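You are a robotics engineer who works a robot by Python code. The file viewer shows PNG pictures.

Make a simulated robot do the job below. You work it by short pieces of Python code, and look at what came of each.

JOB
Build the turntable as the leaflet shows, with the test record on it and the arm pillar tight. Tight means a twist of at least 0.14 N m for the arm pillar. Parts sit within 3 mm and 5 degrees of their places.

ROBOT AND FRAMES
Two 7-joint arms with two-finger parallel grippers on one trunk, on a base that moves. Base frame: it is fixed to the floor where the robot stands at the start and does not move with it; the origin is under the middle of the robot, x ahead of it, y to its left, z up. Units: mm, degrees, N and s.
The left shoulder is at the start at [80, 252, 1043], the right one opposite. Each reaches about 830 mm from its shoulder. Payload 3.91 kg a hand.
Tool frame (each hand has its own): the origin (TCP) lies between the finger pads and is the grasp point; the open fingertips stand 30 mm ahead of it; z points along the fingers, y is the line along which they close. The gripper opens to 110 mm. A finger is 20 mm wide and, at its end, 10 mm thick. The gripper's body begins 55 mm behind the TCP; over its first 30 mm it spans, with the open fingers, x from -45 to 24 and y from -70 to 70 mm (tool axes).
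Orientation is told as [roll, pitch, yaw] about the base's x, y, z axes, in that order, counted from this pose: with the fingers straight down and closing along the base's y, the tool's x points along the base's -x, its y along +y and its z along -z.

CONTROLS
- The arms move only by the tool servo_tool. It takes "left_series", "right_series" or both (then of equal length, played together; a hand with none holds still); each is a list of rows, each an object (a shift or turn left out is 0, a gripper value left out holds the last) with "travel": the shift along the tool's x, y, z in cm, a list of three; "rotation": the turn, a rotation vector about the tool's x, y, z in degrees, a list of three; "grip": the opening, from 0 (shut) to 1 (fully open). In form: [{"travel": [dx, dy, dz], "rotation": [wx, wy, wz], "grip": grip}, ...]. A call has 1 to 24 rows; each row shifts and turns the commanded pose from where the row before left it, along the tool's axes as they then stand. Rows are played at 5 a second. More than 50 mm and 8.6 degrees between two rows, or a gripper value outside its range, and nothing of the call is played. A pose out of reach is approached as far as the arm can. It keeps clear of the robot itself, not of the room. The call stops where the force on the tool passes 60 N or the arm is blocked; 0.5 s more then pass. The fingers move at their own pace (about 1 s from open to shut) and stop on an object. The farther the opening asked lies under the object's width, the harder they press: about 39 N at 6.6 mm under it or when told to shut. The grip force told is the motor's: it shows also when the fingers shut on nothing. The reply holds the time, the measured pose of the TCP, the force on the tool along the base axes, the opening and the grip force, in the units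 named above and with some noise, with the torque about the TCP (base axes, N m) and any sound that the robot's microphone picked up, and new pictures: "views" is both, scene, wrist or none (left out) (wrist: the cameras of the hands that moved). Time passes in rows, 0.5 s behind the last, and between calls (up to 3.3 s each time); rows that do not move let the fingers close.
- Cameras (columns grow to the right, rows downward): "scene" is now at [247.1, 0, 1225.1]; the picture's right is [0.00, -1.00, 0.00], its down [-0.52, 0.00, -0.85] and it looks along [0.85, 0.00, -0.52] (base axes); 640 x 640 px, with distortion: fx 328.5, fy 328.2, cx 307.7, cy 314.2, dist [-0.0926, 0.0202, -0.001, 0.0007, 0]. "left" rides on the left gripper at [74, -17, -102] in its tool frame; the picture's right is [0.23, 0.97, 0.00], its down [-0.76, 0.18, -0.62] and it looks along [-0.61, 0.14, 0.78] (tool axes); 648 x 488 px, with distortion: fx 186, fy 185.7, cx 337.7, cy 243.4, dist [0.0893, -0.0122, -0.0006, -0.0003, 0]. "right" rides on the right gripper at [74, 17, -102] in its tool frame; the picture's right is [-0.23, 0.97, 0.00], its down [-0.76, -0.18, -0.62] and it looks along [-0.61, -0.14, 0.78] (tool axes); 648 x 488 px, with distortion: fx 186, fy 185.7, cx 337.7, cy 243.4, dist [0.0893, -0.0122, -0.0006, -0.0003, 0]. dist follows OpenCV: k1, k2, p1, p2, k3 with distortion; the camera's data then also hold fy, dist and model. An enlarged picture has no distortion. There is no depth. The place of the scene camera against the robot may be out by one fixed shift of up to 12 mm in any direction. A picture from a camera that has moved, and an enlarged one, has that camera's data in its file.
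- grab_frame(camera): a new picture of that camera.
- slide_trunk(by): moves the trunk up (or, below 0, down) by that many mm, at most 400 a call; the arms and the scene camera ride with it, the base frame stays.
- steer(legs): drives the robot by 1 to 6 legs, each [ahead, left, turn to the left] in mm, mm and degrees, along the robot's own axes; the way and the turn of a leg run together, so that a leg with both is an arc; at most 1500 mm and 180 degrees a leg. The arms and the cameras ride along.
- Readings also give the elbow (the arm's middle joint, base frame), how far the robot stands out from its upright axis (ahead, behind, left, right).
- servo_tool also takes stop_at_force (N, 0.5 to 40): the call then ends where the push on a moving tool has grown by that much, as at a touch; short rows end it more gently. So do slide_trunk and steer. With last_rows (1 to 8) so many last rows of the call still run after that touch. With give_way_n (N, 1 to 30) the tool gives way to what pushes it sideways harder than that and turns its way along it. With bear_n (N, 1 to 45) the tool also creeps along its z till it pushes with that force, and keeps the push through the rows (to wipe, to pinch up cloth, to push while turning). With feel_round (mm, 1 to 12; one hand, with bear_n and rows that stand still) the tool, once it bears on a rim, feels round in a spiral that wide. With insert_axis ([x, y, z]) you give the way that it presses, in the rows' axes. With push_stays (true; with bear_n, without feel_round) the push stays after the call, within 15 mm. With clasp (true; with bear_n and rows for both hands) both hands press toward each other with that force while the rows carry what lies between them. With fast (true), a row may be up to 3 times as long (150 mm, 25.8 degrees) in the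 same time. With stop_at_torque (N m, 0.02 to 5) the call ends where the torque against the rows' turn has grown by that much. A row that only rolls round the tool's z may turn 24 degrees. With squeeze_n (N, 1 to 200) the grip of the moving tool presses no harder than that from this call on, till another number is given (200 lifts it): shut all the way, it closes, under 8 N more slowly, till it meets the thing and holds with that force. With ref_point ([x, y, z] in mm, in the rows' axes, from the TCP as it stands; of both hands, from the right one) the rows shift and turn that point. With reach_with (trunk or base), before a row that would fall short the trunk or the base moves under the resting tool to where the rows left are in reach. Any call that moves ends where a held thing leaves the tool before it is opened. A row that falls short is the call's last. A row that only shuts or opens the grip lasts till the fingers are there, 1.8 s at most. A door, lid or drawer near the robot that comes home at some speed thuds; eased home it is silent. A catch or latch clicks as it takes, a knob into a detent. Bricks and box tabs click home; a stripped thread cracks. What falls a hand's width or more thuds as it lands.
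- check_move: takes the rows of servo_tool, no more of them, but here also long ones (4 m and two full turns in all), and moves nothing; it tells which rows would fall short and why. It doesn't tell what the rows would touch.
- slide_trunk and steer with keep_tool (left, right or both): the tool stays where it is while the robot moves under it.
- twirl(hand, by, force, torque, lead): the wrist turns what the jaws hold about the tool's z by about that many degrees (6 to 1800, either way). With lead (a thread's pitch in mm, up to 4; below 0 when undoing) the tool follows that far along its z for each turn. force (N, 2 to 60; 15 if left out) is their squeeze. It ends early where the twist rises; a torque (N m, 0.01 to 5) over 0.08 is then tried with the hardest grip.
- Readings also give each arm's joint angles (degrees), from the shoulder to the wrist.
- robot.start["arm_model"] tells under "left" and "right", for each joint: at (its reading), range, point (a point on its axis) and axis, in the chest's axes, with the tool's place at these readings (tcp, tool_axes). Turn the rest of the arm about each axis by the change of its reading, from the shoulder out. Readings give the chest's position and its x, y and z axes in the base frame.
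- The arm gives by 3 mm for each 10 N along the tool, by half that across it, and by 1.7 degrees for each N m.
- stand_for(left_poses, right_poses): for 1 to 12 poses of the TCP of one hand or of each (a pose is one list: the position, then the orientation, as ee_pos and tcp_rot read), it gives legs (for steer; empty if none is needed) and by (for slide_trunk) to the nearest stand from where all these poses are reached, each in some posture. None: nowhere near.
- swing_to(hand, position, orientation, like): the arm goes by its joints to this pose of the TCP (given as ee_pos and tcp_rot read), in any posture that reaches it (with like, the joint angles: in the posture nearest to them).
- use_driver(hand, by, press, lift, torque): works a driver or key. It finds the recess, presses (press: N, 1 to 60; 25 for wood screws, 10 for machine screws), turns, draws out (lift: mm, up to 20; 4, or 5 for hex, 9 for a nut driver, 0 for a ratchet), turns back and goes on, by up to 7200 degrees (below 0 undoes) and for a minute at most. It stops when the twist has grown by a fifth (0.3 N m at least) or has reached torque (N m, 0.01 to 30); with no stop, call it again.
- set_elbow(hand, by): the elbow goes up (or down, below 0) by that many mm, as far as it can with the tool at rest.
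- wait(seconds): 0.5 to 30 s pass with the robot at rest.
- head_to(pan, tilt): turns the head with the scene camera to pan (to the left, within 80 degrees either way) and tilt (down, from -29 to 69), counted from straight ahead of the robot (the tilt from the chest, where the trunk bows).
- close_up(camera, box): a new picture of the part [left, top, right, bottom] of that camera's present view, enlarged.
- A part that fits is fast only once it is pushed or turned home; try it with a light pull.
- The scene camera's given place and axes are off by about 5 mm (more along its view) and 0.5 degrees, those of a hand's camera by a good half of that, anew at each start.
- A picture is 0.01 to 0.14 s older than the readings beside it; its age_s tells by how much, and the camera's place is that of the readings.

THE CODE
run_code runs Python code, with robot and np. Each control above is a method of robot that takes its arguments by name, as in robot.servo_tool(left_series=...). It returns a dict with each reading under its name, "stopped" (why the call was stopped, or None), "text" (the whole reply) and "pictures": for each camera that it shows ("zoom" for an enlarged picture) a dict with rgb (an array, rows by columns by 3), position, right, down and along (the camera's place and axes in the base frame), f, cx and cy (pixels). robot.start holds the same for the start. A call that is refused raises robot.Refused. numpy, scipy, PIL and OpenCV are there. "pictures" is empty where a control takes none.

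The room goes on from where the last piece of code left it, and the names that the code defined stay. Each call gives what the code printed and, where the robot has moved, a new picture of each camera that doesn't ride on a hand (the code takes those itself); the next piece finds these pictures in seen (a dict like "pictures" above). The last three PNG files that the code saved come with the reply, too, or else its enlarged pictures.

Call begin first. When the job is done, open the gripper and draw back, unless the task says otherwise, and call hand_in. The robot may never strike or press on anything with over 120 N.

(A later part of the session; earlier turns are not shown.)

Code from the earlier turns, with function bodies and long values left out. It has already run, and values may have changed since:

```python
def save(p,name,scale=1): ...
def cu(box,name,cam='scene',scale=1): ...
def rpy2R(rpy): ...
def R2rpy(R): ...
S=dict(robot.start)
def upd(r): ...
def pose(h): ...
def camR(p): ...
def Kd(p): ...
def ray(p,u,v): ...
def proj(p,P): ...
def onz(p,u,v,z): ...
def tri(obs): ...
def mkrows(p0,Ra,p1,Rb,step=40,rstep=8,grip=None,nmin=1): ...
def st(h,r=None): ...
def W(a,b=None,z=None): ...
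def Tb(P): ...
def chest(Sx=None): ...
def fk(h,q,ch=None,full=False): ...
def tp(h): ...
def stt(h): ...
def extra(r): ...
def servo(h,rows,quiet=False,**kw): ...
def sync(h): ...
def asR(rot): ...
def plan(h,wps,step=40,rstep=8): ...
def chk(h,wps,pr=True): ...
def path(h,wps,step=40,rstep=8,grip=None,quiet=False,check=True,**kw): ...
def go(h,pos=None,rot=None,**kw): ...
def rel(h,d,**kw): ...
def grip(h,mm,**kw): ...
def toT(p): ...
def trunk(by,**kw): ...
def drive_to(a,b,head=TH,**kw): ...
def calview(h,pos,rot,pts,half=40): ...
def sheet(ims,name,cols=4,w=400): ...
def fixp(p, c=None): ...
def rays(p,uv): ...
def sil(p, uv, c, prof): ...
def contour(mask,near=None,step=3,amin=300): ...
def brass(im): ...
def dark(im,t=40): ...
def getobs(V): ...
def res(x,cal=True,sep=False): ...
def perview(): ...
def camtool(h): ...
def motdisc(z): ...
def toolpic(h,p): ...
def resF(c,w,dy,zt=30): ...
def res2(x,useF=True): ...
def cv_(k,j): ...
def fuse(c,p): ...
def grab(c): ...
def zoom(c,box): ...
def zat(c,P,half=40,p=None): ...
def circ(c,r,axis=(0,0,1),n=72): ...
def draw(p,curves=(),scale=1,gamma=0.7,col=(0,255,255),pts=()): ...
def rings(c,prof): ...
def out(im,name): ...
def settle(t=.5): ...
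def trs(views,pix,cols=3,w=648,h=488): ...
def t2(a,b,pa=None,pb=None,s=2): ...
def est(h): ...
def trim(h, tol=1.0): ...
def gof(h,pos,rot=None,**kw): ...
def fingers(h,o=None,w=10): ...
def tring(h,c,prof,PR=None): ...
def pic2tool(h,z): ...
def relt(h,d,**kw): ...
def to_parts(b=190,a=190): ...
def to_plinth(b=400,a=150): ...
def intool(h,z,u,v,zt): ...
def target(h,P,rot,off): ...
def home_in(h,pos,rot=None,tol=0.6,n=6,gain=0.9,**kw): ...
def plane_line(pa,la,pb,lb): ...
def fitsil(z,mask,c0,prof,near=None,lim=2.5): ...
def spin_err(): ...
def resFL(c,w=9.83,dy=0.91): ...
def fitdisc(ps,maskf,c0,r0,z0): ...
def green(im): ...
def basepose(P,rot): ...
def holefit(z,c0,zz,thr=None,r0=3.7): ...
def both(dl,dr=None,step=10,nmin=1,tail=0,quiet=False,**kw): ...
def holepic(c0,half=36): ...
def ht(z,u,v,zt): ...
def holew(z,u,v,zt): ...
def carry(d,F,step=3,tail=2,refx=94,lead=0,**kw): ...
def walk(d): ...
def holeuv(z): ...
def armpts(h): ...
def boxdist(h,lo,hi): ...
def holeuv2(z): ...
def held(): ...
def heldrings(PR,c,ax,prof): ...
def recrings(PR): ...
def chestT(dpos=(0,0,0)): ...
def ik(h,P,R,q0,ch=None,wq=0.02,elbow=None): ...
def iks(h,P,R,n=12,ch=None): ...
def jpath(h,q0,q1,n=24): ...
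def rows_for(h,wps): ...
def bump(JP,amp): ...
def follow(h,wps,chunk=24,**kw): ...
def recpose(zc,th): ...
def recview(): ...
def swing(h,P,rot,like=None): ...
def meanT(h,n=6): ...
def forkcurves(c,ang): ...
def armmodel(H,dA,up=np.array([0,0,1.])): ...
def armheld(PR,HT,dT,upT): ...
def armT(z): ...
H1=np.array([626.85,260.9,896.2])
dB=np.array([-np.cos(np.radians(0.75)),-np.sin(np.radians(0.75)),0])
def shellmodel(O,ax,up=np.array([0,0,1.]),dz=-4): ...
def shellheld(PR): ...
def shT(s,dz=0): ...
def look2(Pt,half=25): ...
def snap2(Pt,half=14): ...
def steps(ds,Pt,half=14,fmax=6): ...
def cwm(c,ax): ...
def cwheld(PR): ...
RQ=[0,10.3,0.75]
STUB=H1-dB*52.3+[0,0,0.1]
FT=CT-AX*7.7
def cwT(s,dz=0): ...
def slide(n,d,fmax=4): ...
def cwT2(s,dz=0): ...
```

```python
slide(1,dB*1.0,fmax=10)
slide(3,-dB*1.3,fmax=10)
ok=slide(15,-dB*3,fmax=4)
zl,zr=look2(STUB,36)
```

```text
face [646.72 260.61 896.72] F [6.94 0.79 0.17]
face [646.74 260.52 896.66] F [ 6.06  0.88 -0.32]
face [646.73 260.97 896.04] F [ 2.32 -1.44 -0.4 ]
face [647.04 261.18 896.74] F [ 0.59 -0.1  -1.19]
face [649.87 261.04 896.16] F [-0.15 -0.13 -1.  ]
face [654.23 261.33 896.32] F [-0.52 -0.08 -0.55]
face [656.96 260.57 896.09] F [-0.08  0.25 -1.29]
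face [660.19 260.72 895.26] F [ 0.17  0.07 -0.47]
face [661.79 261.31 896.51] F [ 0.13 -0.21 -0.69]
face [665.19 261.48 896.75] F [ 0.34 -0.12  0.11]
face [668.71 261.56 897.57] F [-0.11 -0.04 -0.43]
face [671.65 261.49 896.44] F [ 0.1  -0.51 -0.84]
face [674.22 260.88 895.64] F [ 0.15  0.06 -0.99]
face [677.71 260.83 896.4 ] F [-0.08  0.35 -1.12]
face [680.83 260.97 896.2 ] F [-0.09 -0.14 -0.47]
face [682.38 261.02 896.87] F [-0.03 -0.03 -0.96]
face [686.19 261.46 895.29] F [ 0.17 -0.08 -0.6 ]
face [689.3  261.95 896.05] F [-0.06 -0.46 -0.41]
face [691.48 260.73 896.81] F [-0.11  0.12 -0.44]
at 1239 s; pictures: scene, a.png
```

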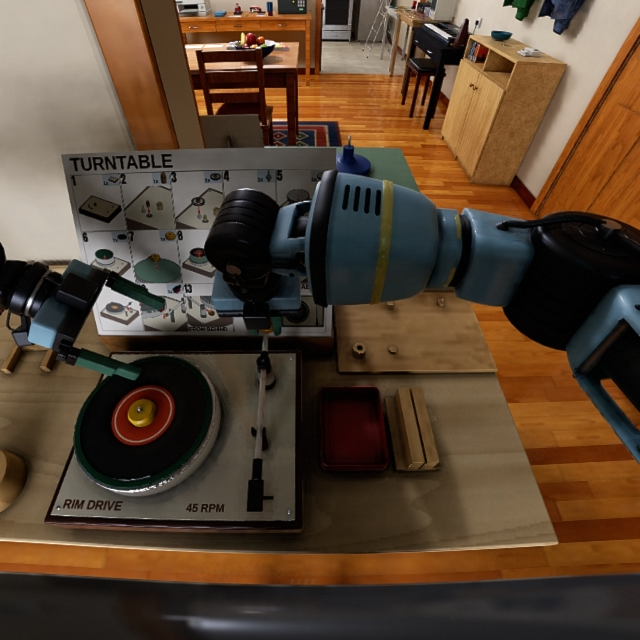

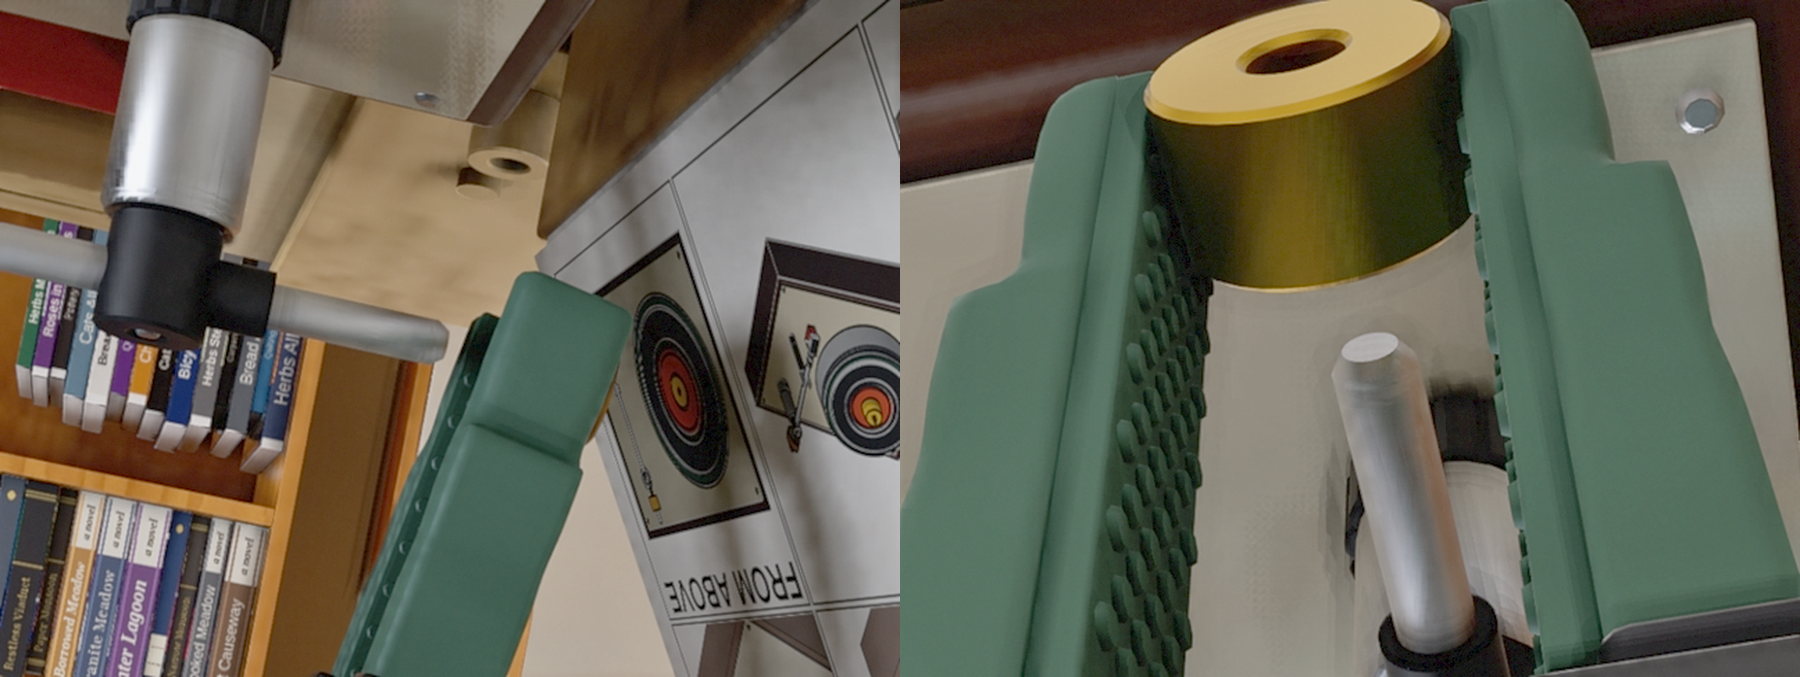

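```python
rel('right',[0,0,40],step=10)
path('right',[([630,250,1000],[0,0,-179.25]),([620,230,1000],[0,0,-90]),([630,250,1000],[0,0,0]),([660,262,985],RQ)],step=25); settle()
r=go('right',cwT(7,40),RQ,step=8,stop_at_force=5); settle()
home_in('right',cwT(7,36),RQ,tol=0.8,gain=0.6,n=3)
r=rel('right',[0,0,-37],step=4,stop_at_force=4); settle()
MT=FT; P,R=est('right'); print('face',P+R@MT,R2rpy(R))
steps([dB*3,dB*2],STUB,half=18,fmax=3)
```

```text
right: T [690.72 261.48 957.9 ] rpy [  -0.1   10.6 -179.3] F [-0.44  0.38  0.1 ] Tq [ 0.04 -0.02 -0.01] open 24.5 gf 38.8 
right: T [659.38 263.76 987.4 ] rpy [0.2 9.9 0.5] F [ 0.47  1.11 -0.7 ] Tq [-0.02  0.03  0.05] open 24.5 gf 39.3 
right: T [703.06 263.08 957.9 ] rpy [0.2 9.8 0.5] F [ 0.03  0.22 -0.3 ] Tq [-0.    0.04  0.03] open 24.5 gf 39.8 
home_in 2 err [0.08 1.45 0.8 ] [-0.36 10.29  0.43]
right: T [702.96 262.1  916.9 ] rpy [-0.4 10.3  0.4] F [ 0.38 -0.51 -1.  ] Tq [0.02 0.02 0.01] open 24.5 gf 39.3 
face [686.07 262.48 896.04] [-0.34 10.3   0.48]
mouth [683.49 261.43 896.11] F [-0.08 -0.04 -0.64]
mouth [682.01 261.62 896.27] F [ 0.15  0.14 -0.69]
at 1259 s; pictures: scene, a.png
```

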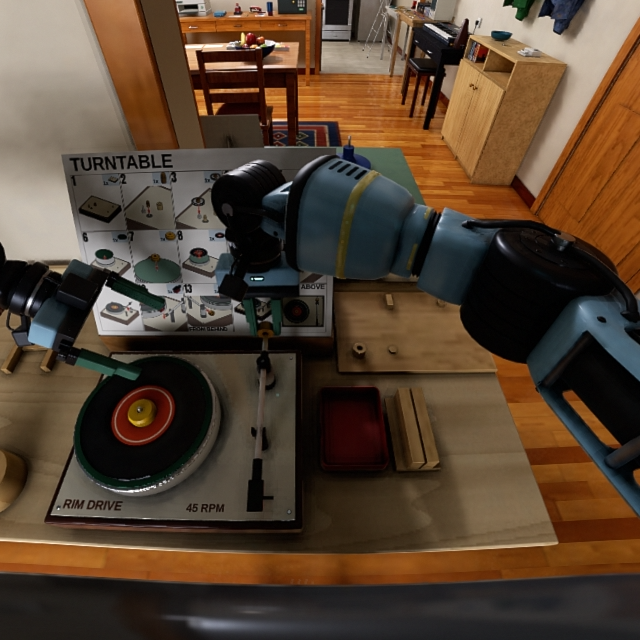

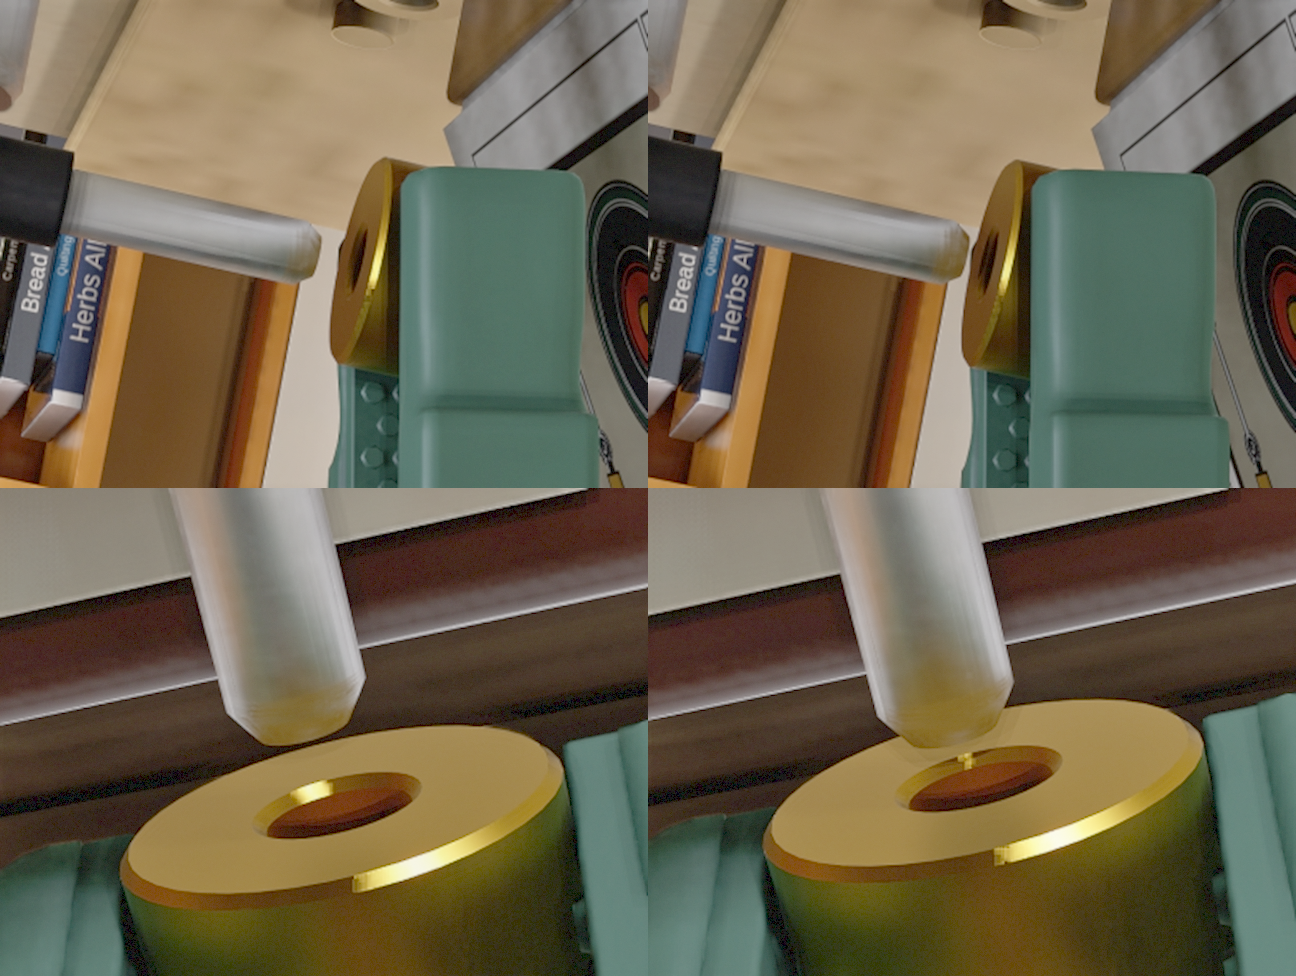

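```python
steps([dB*0.6+[0,-0.8,-0.5],dB*0.8,dB*0.8,dB*0.8,dB*1.0],STUB,half=16,fmax=2.5)
```

```text
mouth [681.55 260.69 896.1 ] F [-0.12 -0.15 -0.68]
mouth [679.97 261.09 895.85] F [-0.52 -0.1  -0.5 ]
mouth [678.98 260.67 896.06] F [ 0.06 -0.13 -0.62]
mouth [678.98 260.71 896.11] F [-0.35 -0.21 -0.44]
mouth [676.94 260.58 895.14] F [-0.28  0.   -0.63]
at 1264 s; pictures: scene, a.png
```

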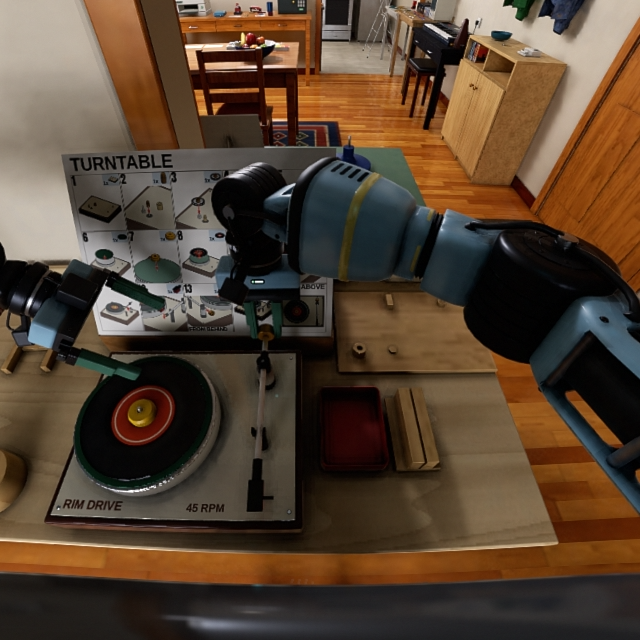

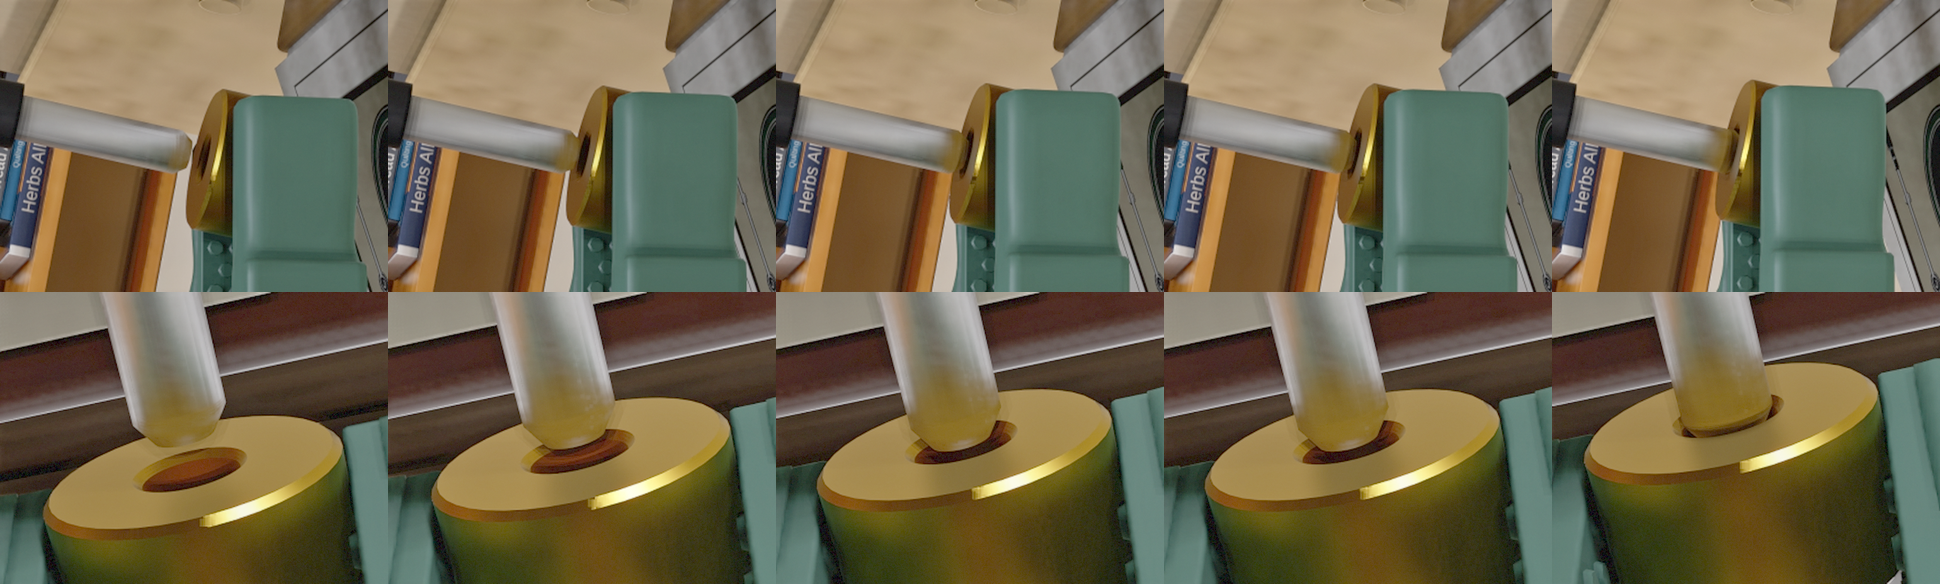

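```python
ok=slide(2,dB*1.5+[0,0,0.2],fmax=3) and slide(7,dB*3,fmax=4) and slide(9,dB*1.0,fmax=2.2)
zl,zr=look2(STUB+dB*28,25)
```

```text
face [675.22 261.09 895.49] F [ 0.32 -0.21  0.15]
face [674.6  261.26 896.9 ] F [ 0.03 -0.6  -0.75]
face [671.54 262.   896.36] F [ 0.09 -0.31 -0.67]
face [669.33 260.37 895.09] F [ 0.28  0.47 -0.43]
face [665.36 260.97 894.95] F [ 0.03  0.21 -0.26]
face [662.93 261.54 897.2 ] F [-0.31 -0.03 -0.54]
face [659.13 261.82 896.  ] F [-0.34  0.13 -0.4 ]
face [656.4  260.15 896.25] F [-0.14 -0.08 -0.58]
face [653.96 260.36 896.51] F [ 0.26 -0.26 -0.67]
face [653.07 260.68 895.47] F [ 0.03  0.22 -0.59]
face [651.47 261.69 896.68] F [ 0.45 -0.2  -0.34]
face [651.46 261.74 896.73] F [ 0.3   0.08 -0.46]
face [650.03 260.32 896.39] F [ 0.22  0.15 -1.05]
face [648.05 260.22 895.45] F [-0.11  0.21 -0.47]
face [647.38 260.09 895.15] F [-0.38 -0.2   0.03]
face [646.54 260.15 896.19] F [ 0.6   0.07 -0.31]
face [646.5  260.11 896.57] F [ 2.3   0.07 -1.31]
at 1281 s; pictures: scene, a.png
```

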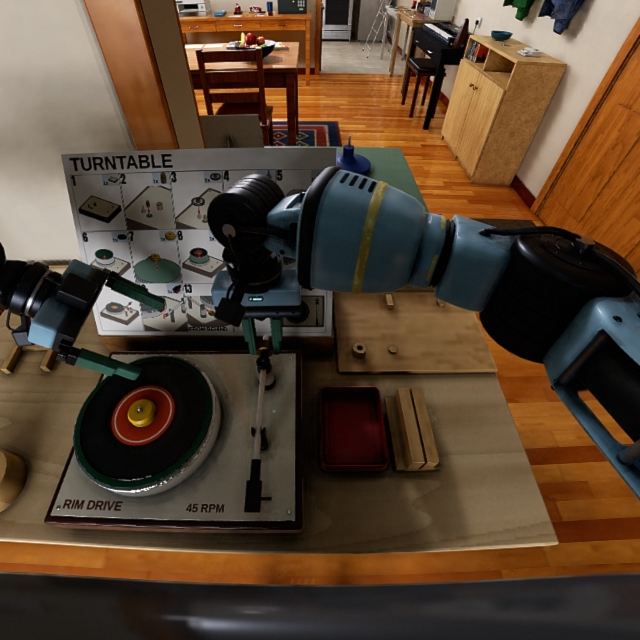

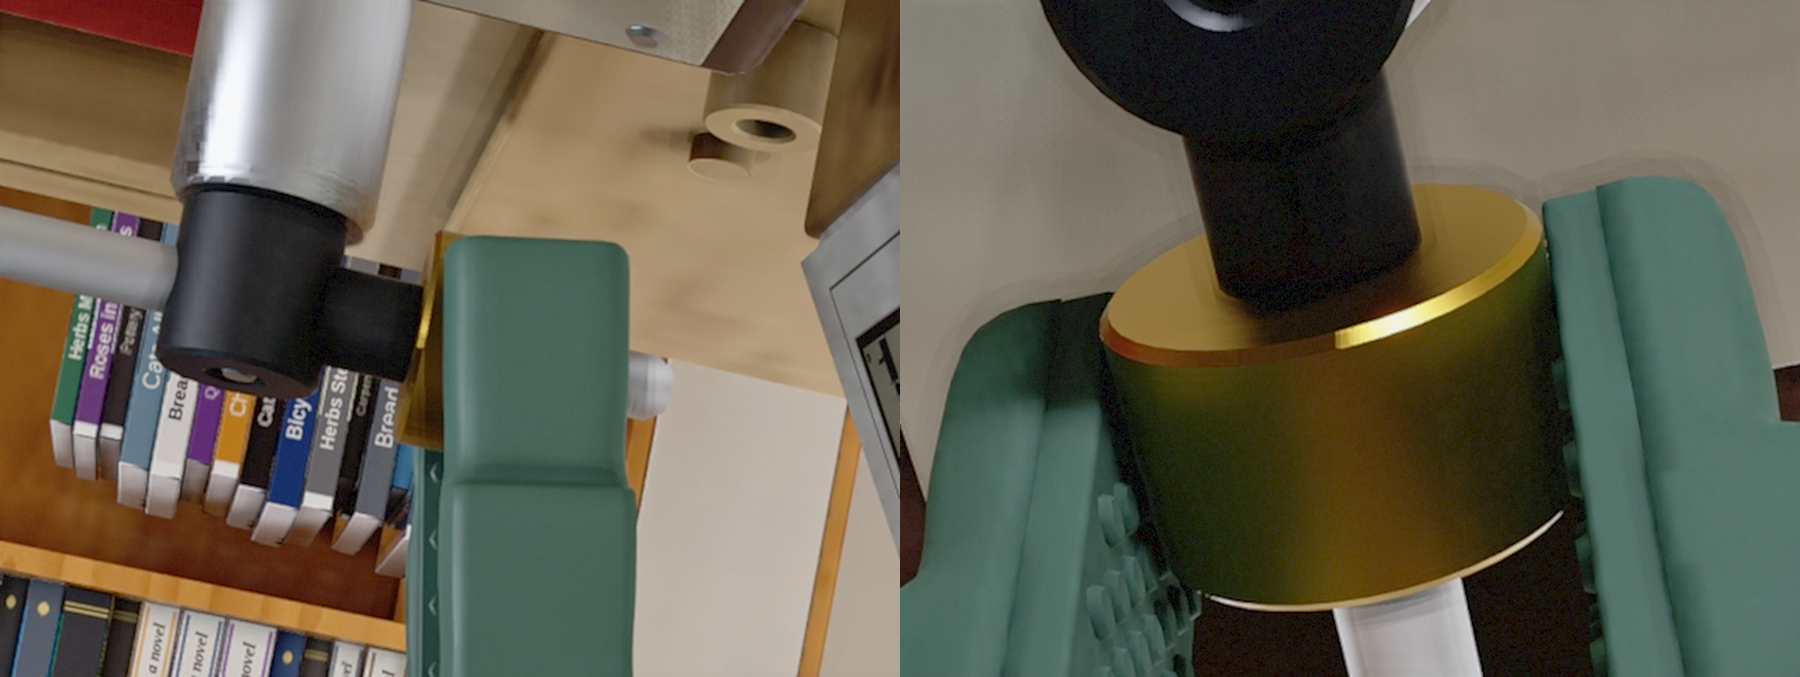

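```python
rel('right',[0,0.7,-0.4],check=False); r=upd(robot.wait(seconds=0.5)); print(Tb(S['right_mean force']))
P,R=est('right'); print(P+R@MT)
grip('right',46); settle()
rel('right',[0,0,25],step=5,stop_at_force=3); rel('right',[-15,0,45],step=12); settle()
zl=zat('left',STUB+dB*28,30); zr=zat('right',STUB+dB*40,50)
sheet([draw(zl,gamma=0.55),draw(zr,gamma=0.55)],'a.png',2,900)
zs=zat('scene',[560,260,895],100); out(draw(zs,scale=1.2),'b.png')
```

```text
right: T [662.68 260.85 917.3 ] rpy [-0.3 10.1  0.3] F [ 2.53 -0.63 -0.1 ] Tq [ 0.   -0.07  0.04] open 24.5 gf 38.6 
[ 2.57 -0.7  -0.09]
[646.45 260.61 896.39]
right: T [661.7  259.99 917.4 ] rpy [-0.4 10.2  0.5] F [-0.28  0.22 -0.1 ] Tq [-0.01  0.03  0.  ] open 45.3 gf 0.0 
right: T [662.04 261.48 942.5 ] rpy [-0.4 10.1  0.4] F [ 0.   -0.32 -0.2 ] Tq [0.02 0.02 0.01] open 45.3 gf 0.1 
right: T [646.29 261.59 986.4 ] rpy [-0.4 10.1  0.4] F [-1.08  0.06 -0.1 ] Tq [0.   0.02 0.04] open 45.3 gf 0.1
at 1286 s; pictures: scene, a.png, b.png
```

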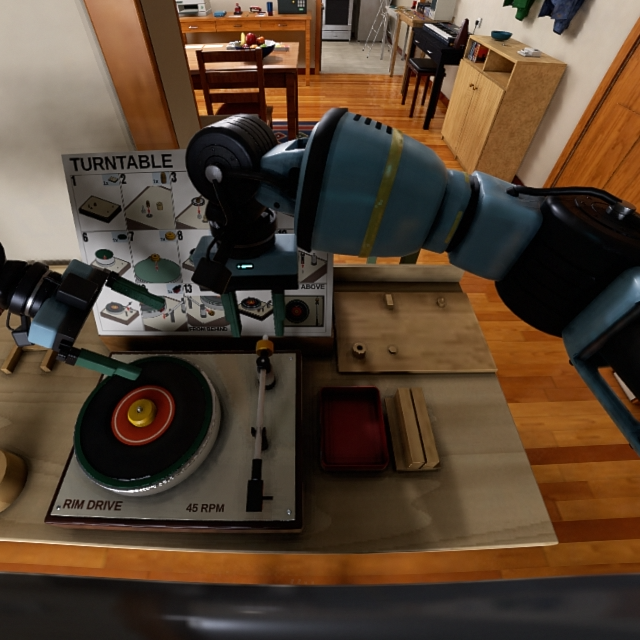

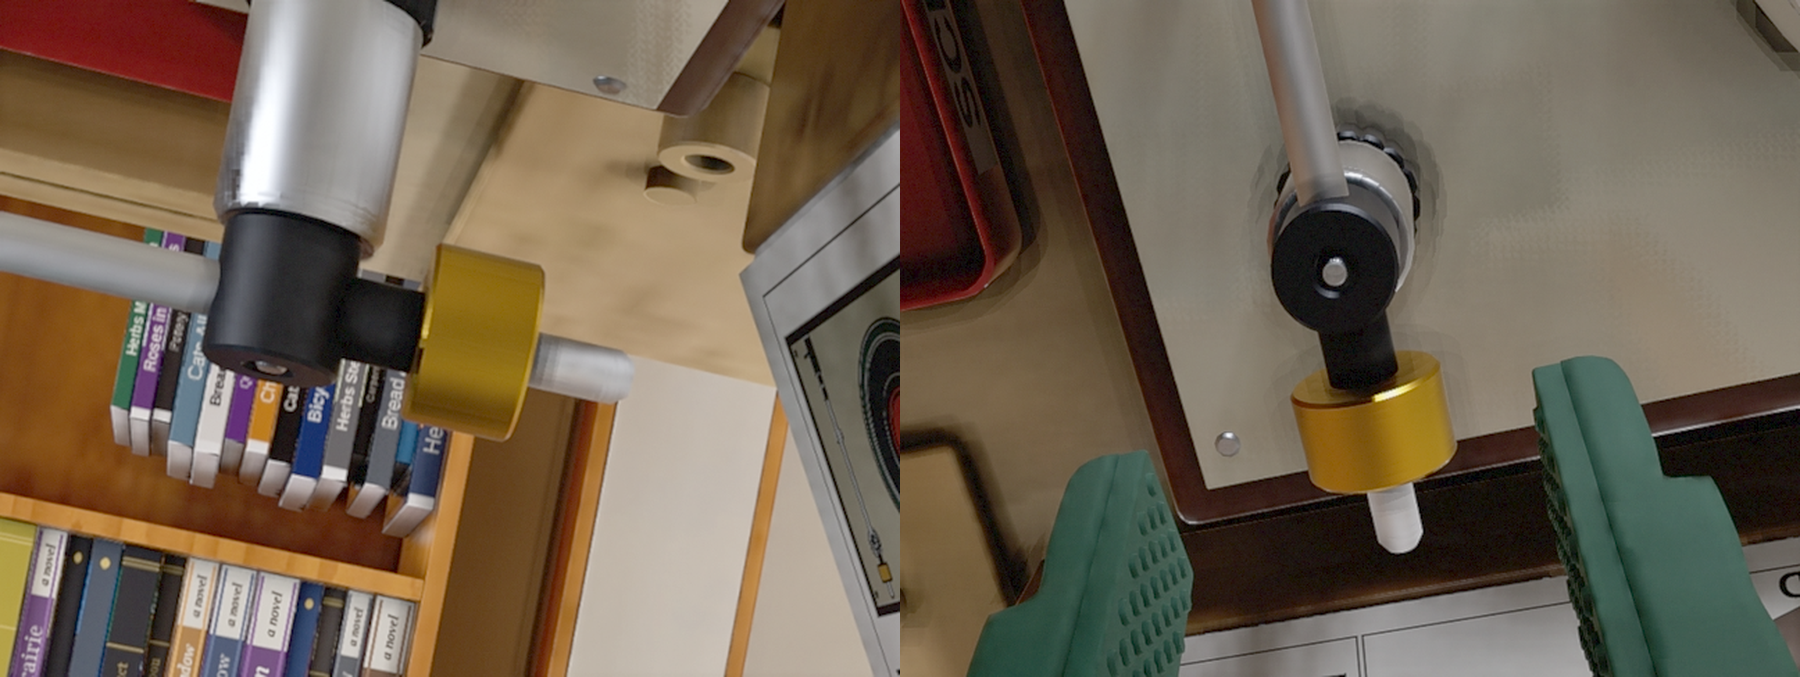

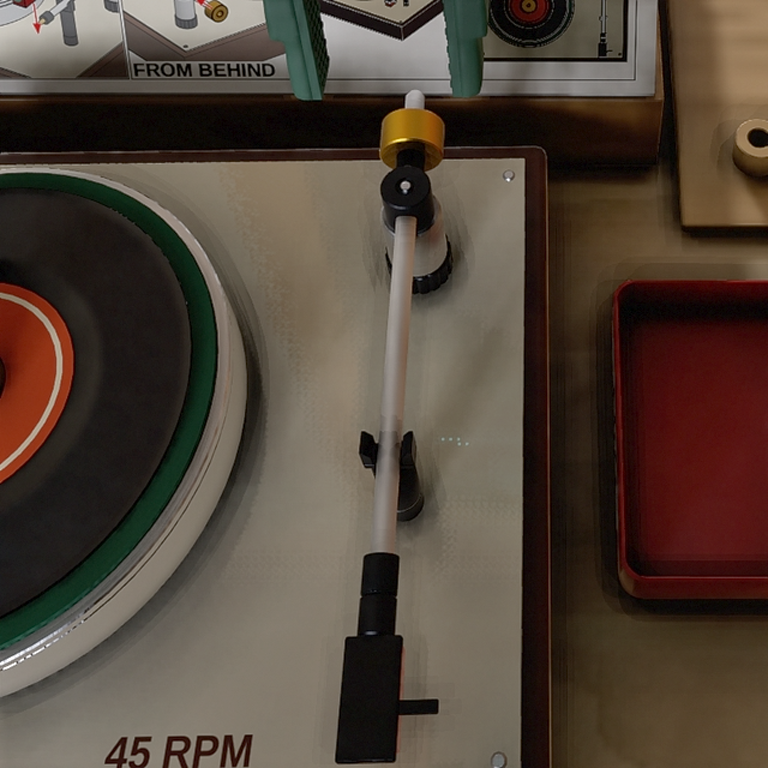

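```python
path('left',[([640,445,985],[0,-50,-90]),([490,445,985],[0,-50,-90]),([490,435,957],[0,-50,-90])],step=25)
V6=[];V7=[]
for pos in ([540,250,985],[520,310,975],[500,205,975]):
    go('right',pos,[0,0,0],step=25); settle(); p=grab('right')
    V6.append(zat('right',[455,259,899],45,p)); V7.append(zat('right',[527,260,899],25,p))
Onom=H1+dB*158.8+[0,0,4]
mod=shellmodel(Onom,-dB)
sheet([draw(v,mod[:1],gamma=0.55) for v in V6]+[draw(v,[circ([527.1,259.7,896.2],4,dB),circ([527.1,259.7,902],9)],gamma=0.55) for v in V7],'a.png',3,648)
zl=zat('left',[495,259,890],55); out(draw(zl,gamma=0.6,scale=2),'b.png')
```

```text
left: T [490.07 435.72 955.6 ] rpy [ -0.4 -50.1 -89.8] F [ 0.03 -0.41 -0.1 ] Tq [0.01 0.   0.01] open 110.0 gf 0.0 
right: T [539.23 248.76 986.7 ] rpy [-0.  -0.4  0. ] F [-0.16 -0.16  0.1 ] Tq [-0.06  0.01  0.  ] open 45.3 gf 0.1 
right: T [518.96 308.41 975.8 ] rpy [-0.  -0.4  0. ] F [-0.41 -0.03  0.8 ] Tq [-0.01  0.05  0.01] open 45.3 gf 0.0 
right: T [499.5  203.93 975.6 ] rpy [ 0.1 -0.4  0.2] F [-0.66  0.09  0.4 ] Tq [ 0.02 -0.02  0.01] open 45.3 gf 0.1
at 1294 s; pictures: scene, a.png, b.png
```

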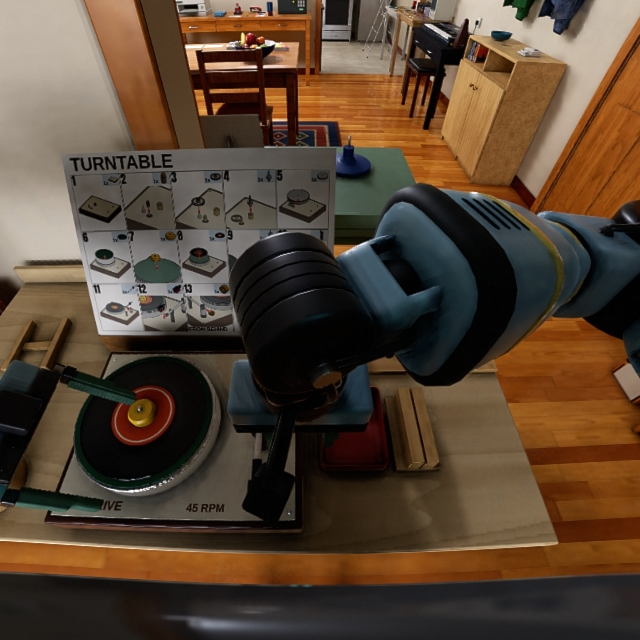

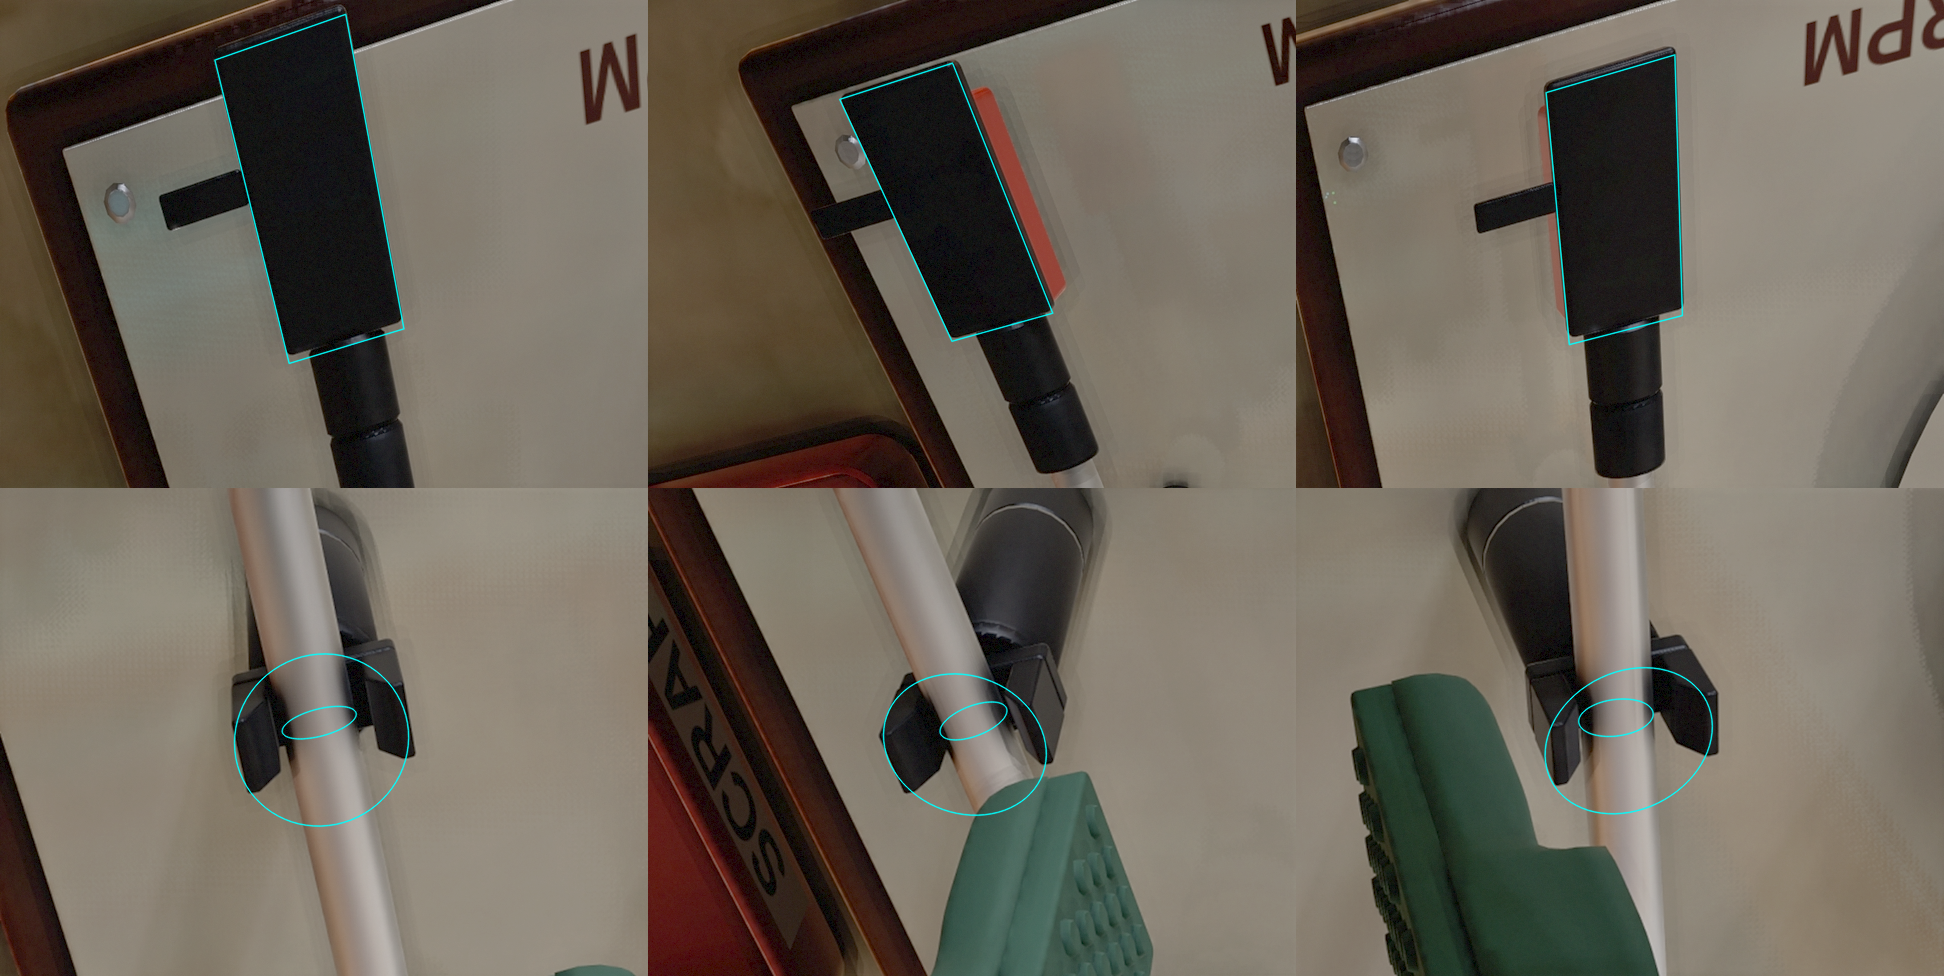

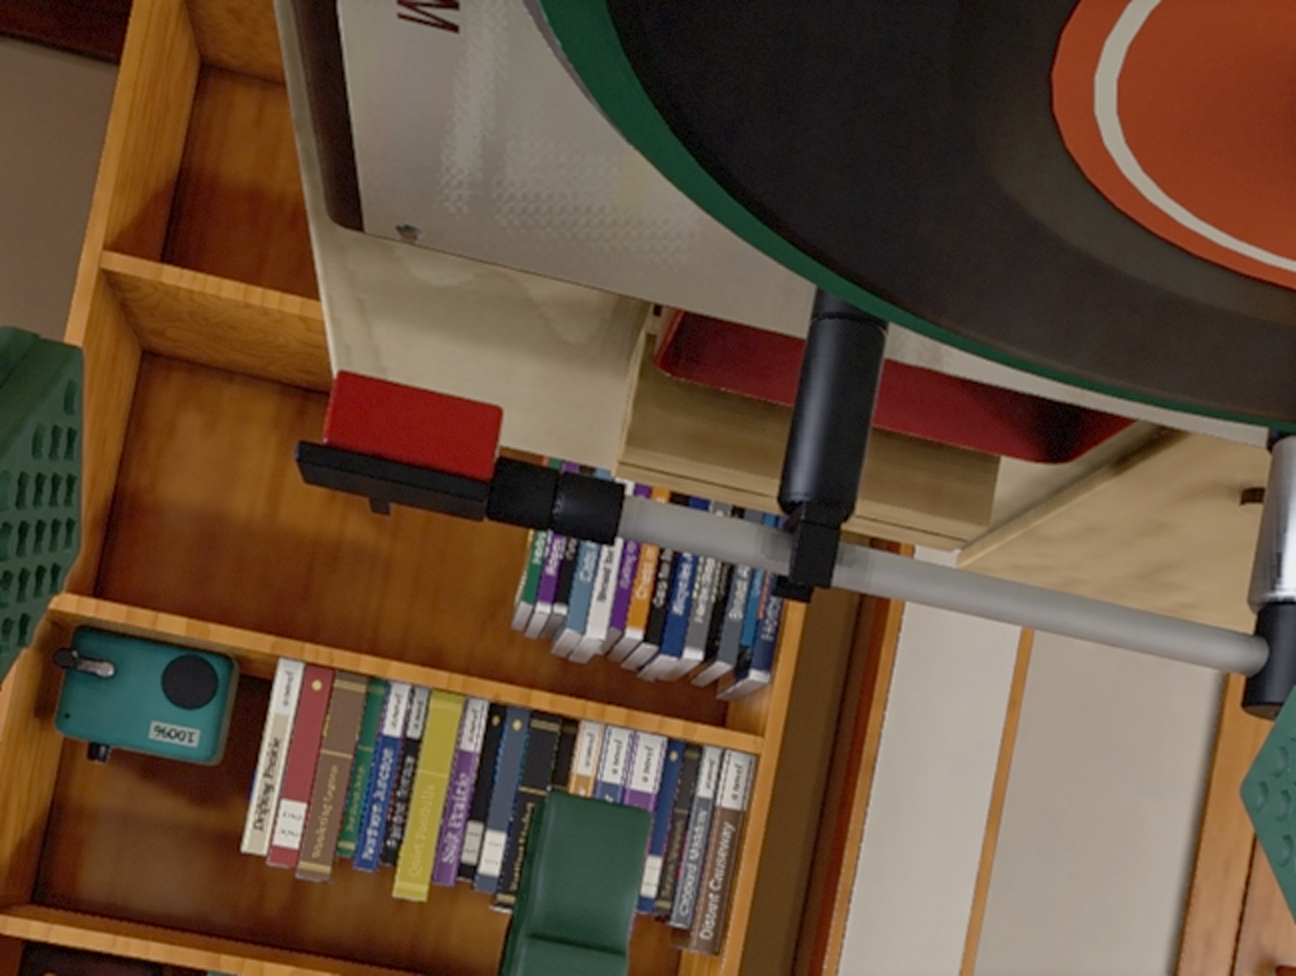

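```python
path('right',[([500,150,1040],[0,0,0]),([480,-80,1080],[0,0,0])],step=30,grip=1.0)
path('left',[([490,460,1010],[0,-45,-90]),([500,560,1090],[0,-15,-60]),([480,680,1120],[0,0,-20])],step=30,grip=1.0)
r=upd(robot.wait(seconds=10)); extra(r); stt('left'); stt('right')
za=zoom('scene',[40,320,320,540]); out(draw(za,gamma=0.75,scale=1.3),'a.png')
zb=zat('scene',[645,261,896],24); zc=zat('scene',[556,425,885],45)
sheet([draw(zb),draw(zc)],'b.png',2,700)
```

```text
right: T [ 479.87  -80.28 1080.2 ] rpy [ 0.3 -0.5  0.2] F [ 0.19 -0.25  0.7 ] Tq [0.03 0.02 0.04] open 109.8 gf 0.0 
left: T [ 482.14  683.19 1119.7 ] rpy [ -0.3   0.3 -20.1] F [ 0.41  0.03 -0.6 ] Tq [0.03 0.01 0.  ] open 110.0 gf 0.1 
left: T [ 482.1   682.97 1119.8 ] rpy [ -0.2   0.3 -20.2] F [-0.76  0.06  0.7 ] Tq [-0.03  0.01  0.01] open 110.0 gf 0.1 
right: T [ 480.09  -79.68 1079.9 ] rpy [ 0.2 -0.4 -0. ] F [-0.44 -0.25  0.5 ] Tq [-0.01 -0.    0.01] open 109.8 gf 0.1
at 1310 s; pictures: scene, a.png, b.png
```

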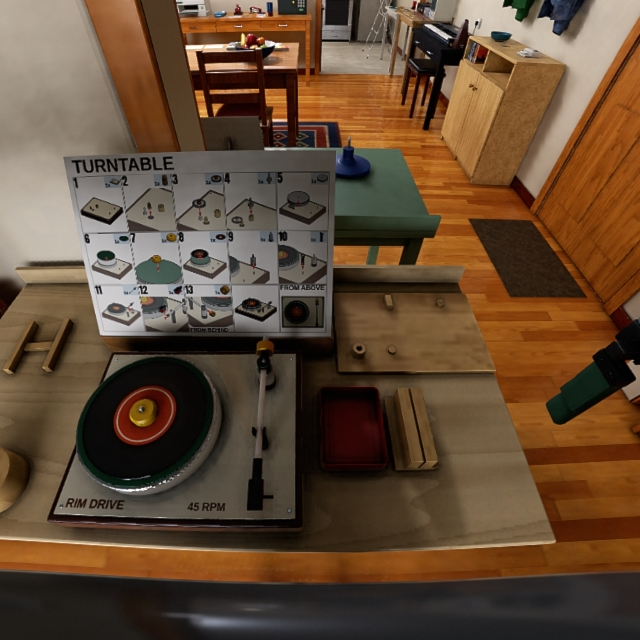

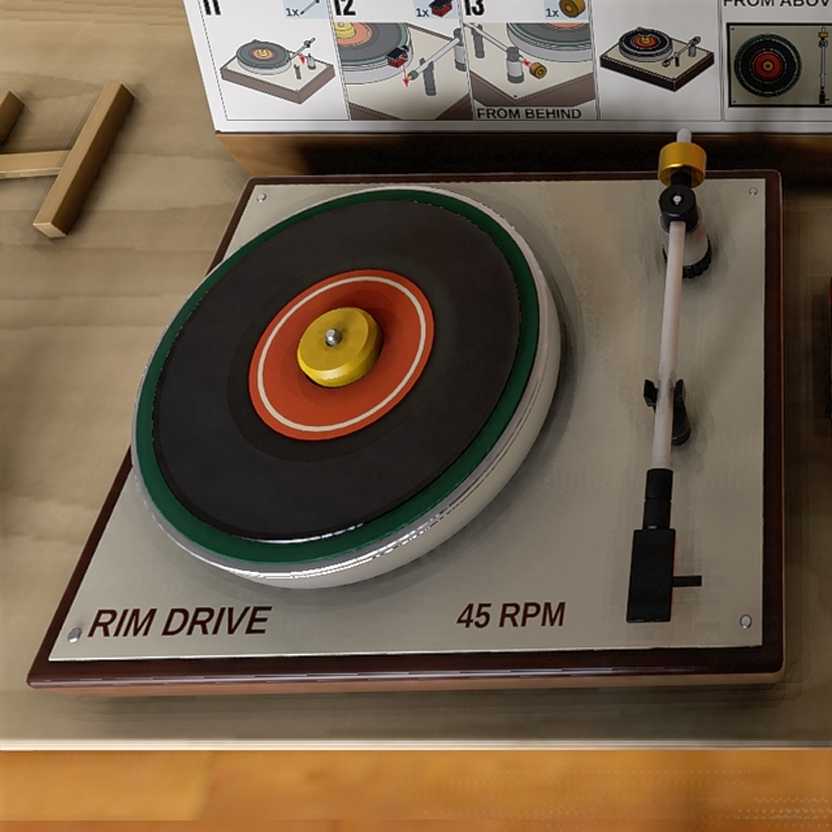

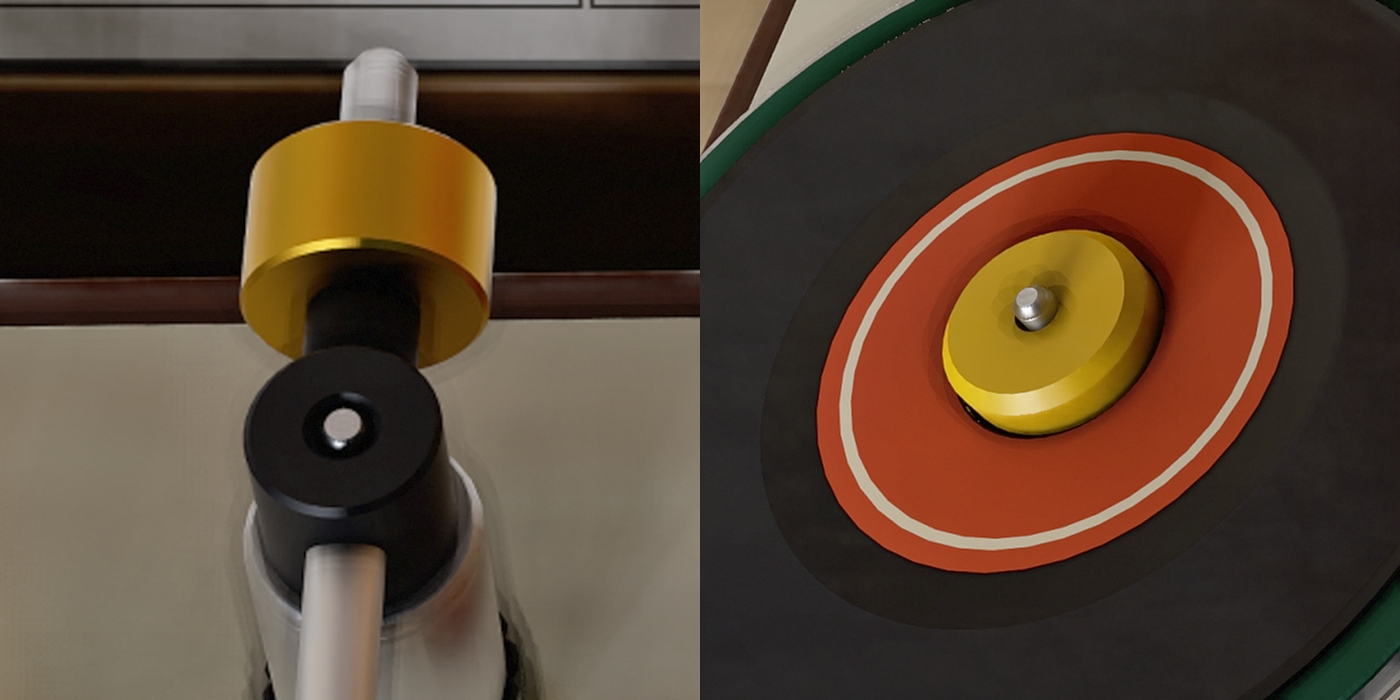

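Request:
hand_in()

```text
Handed in.
```

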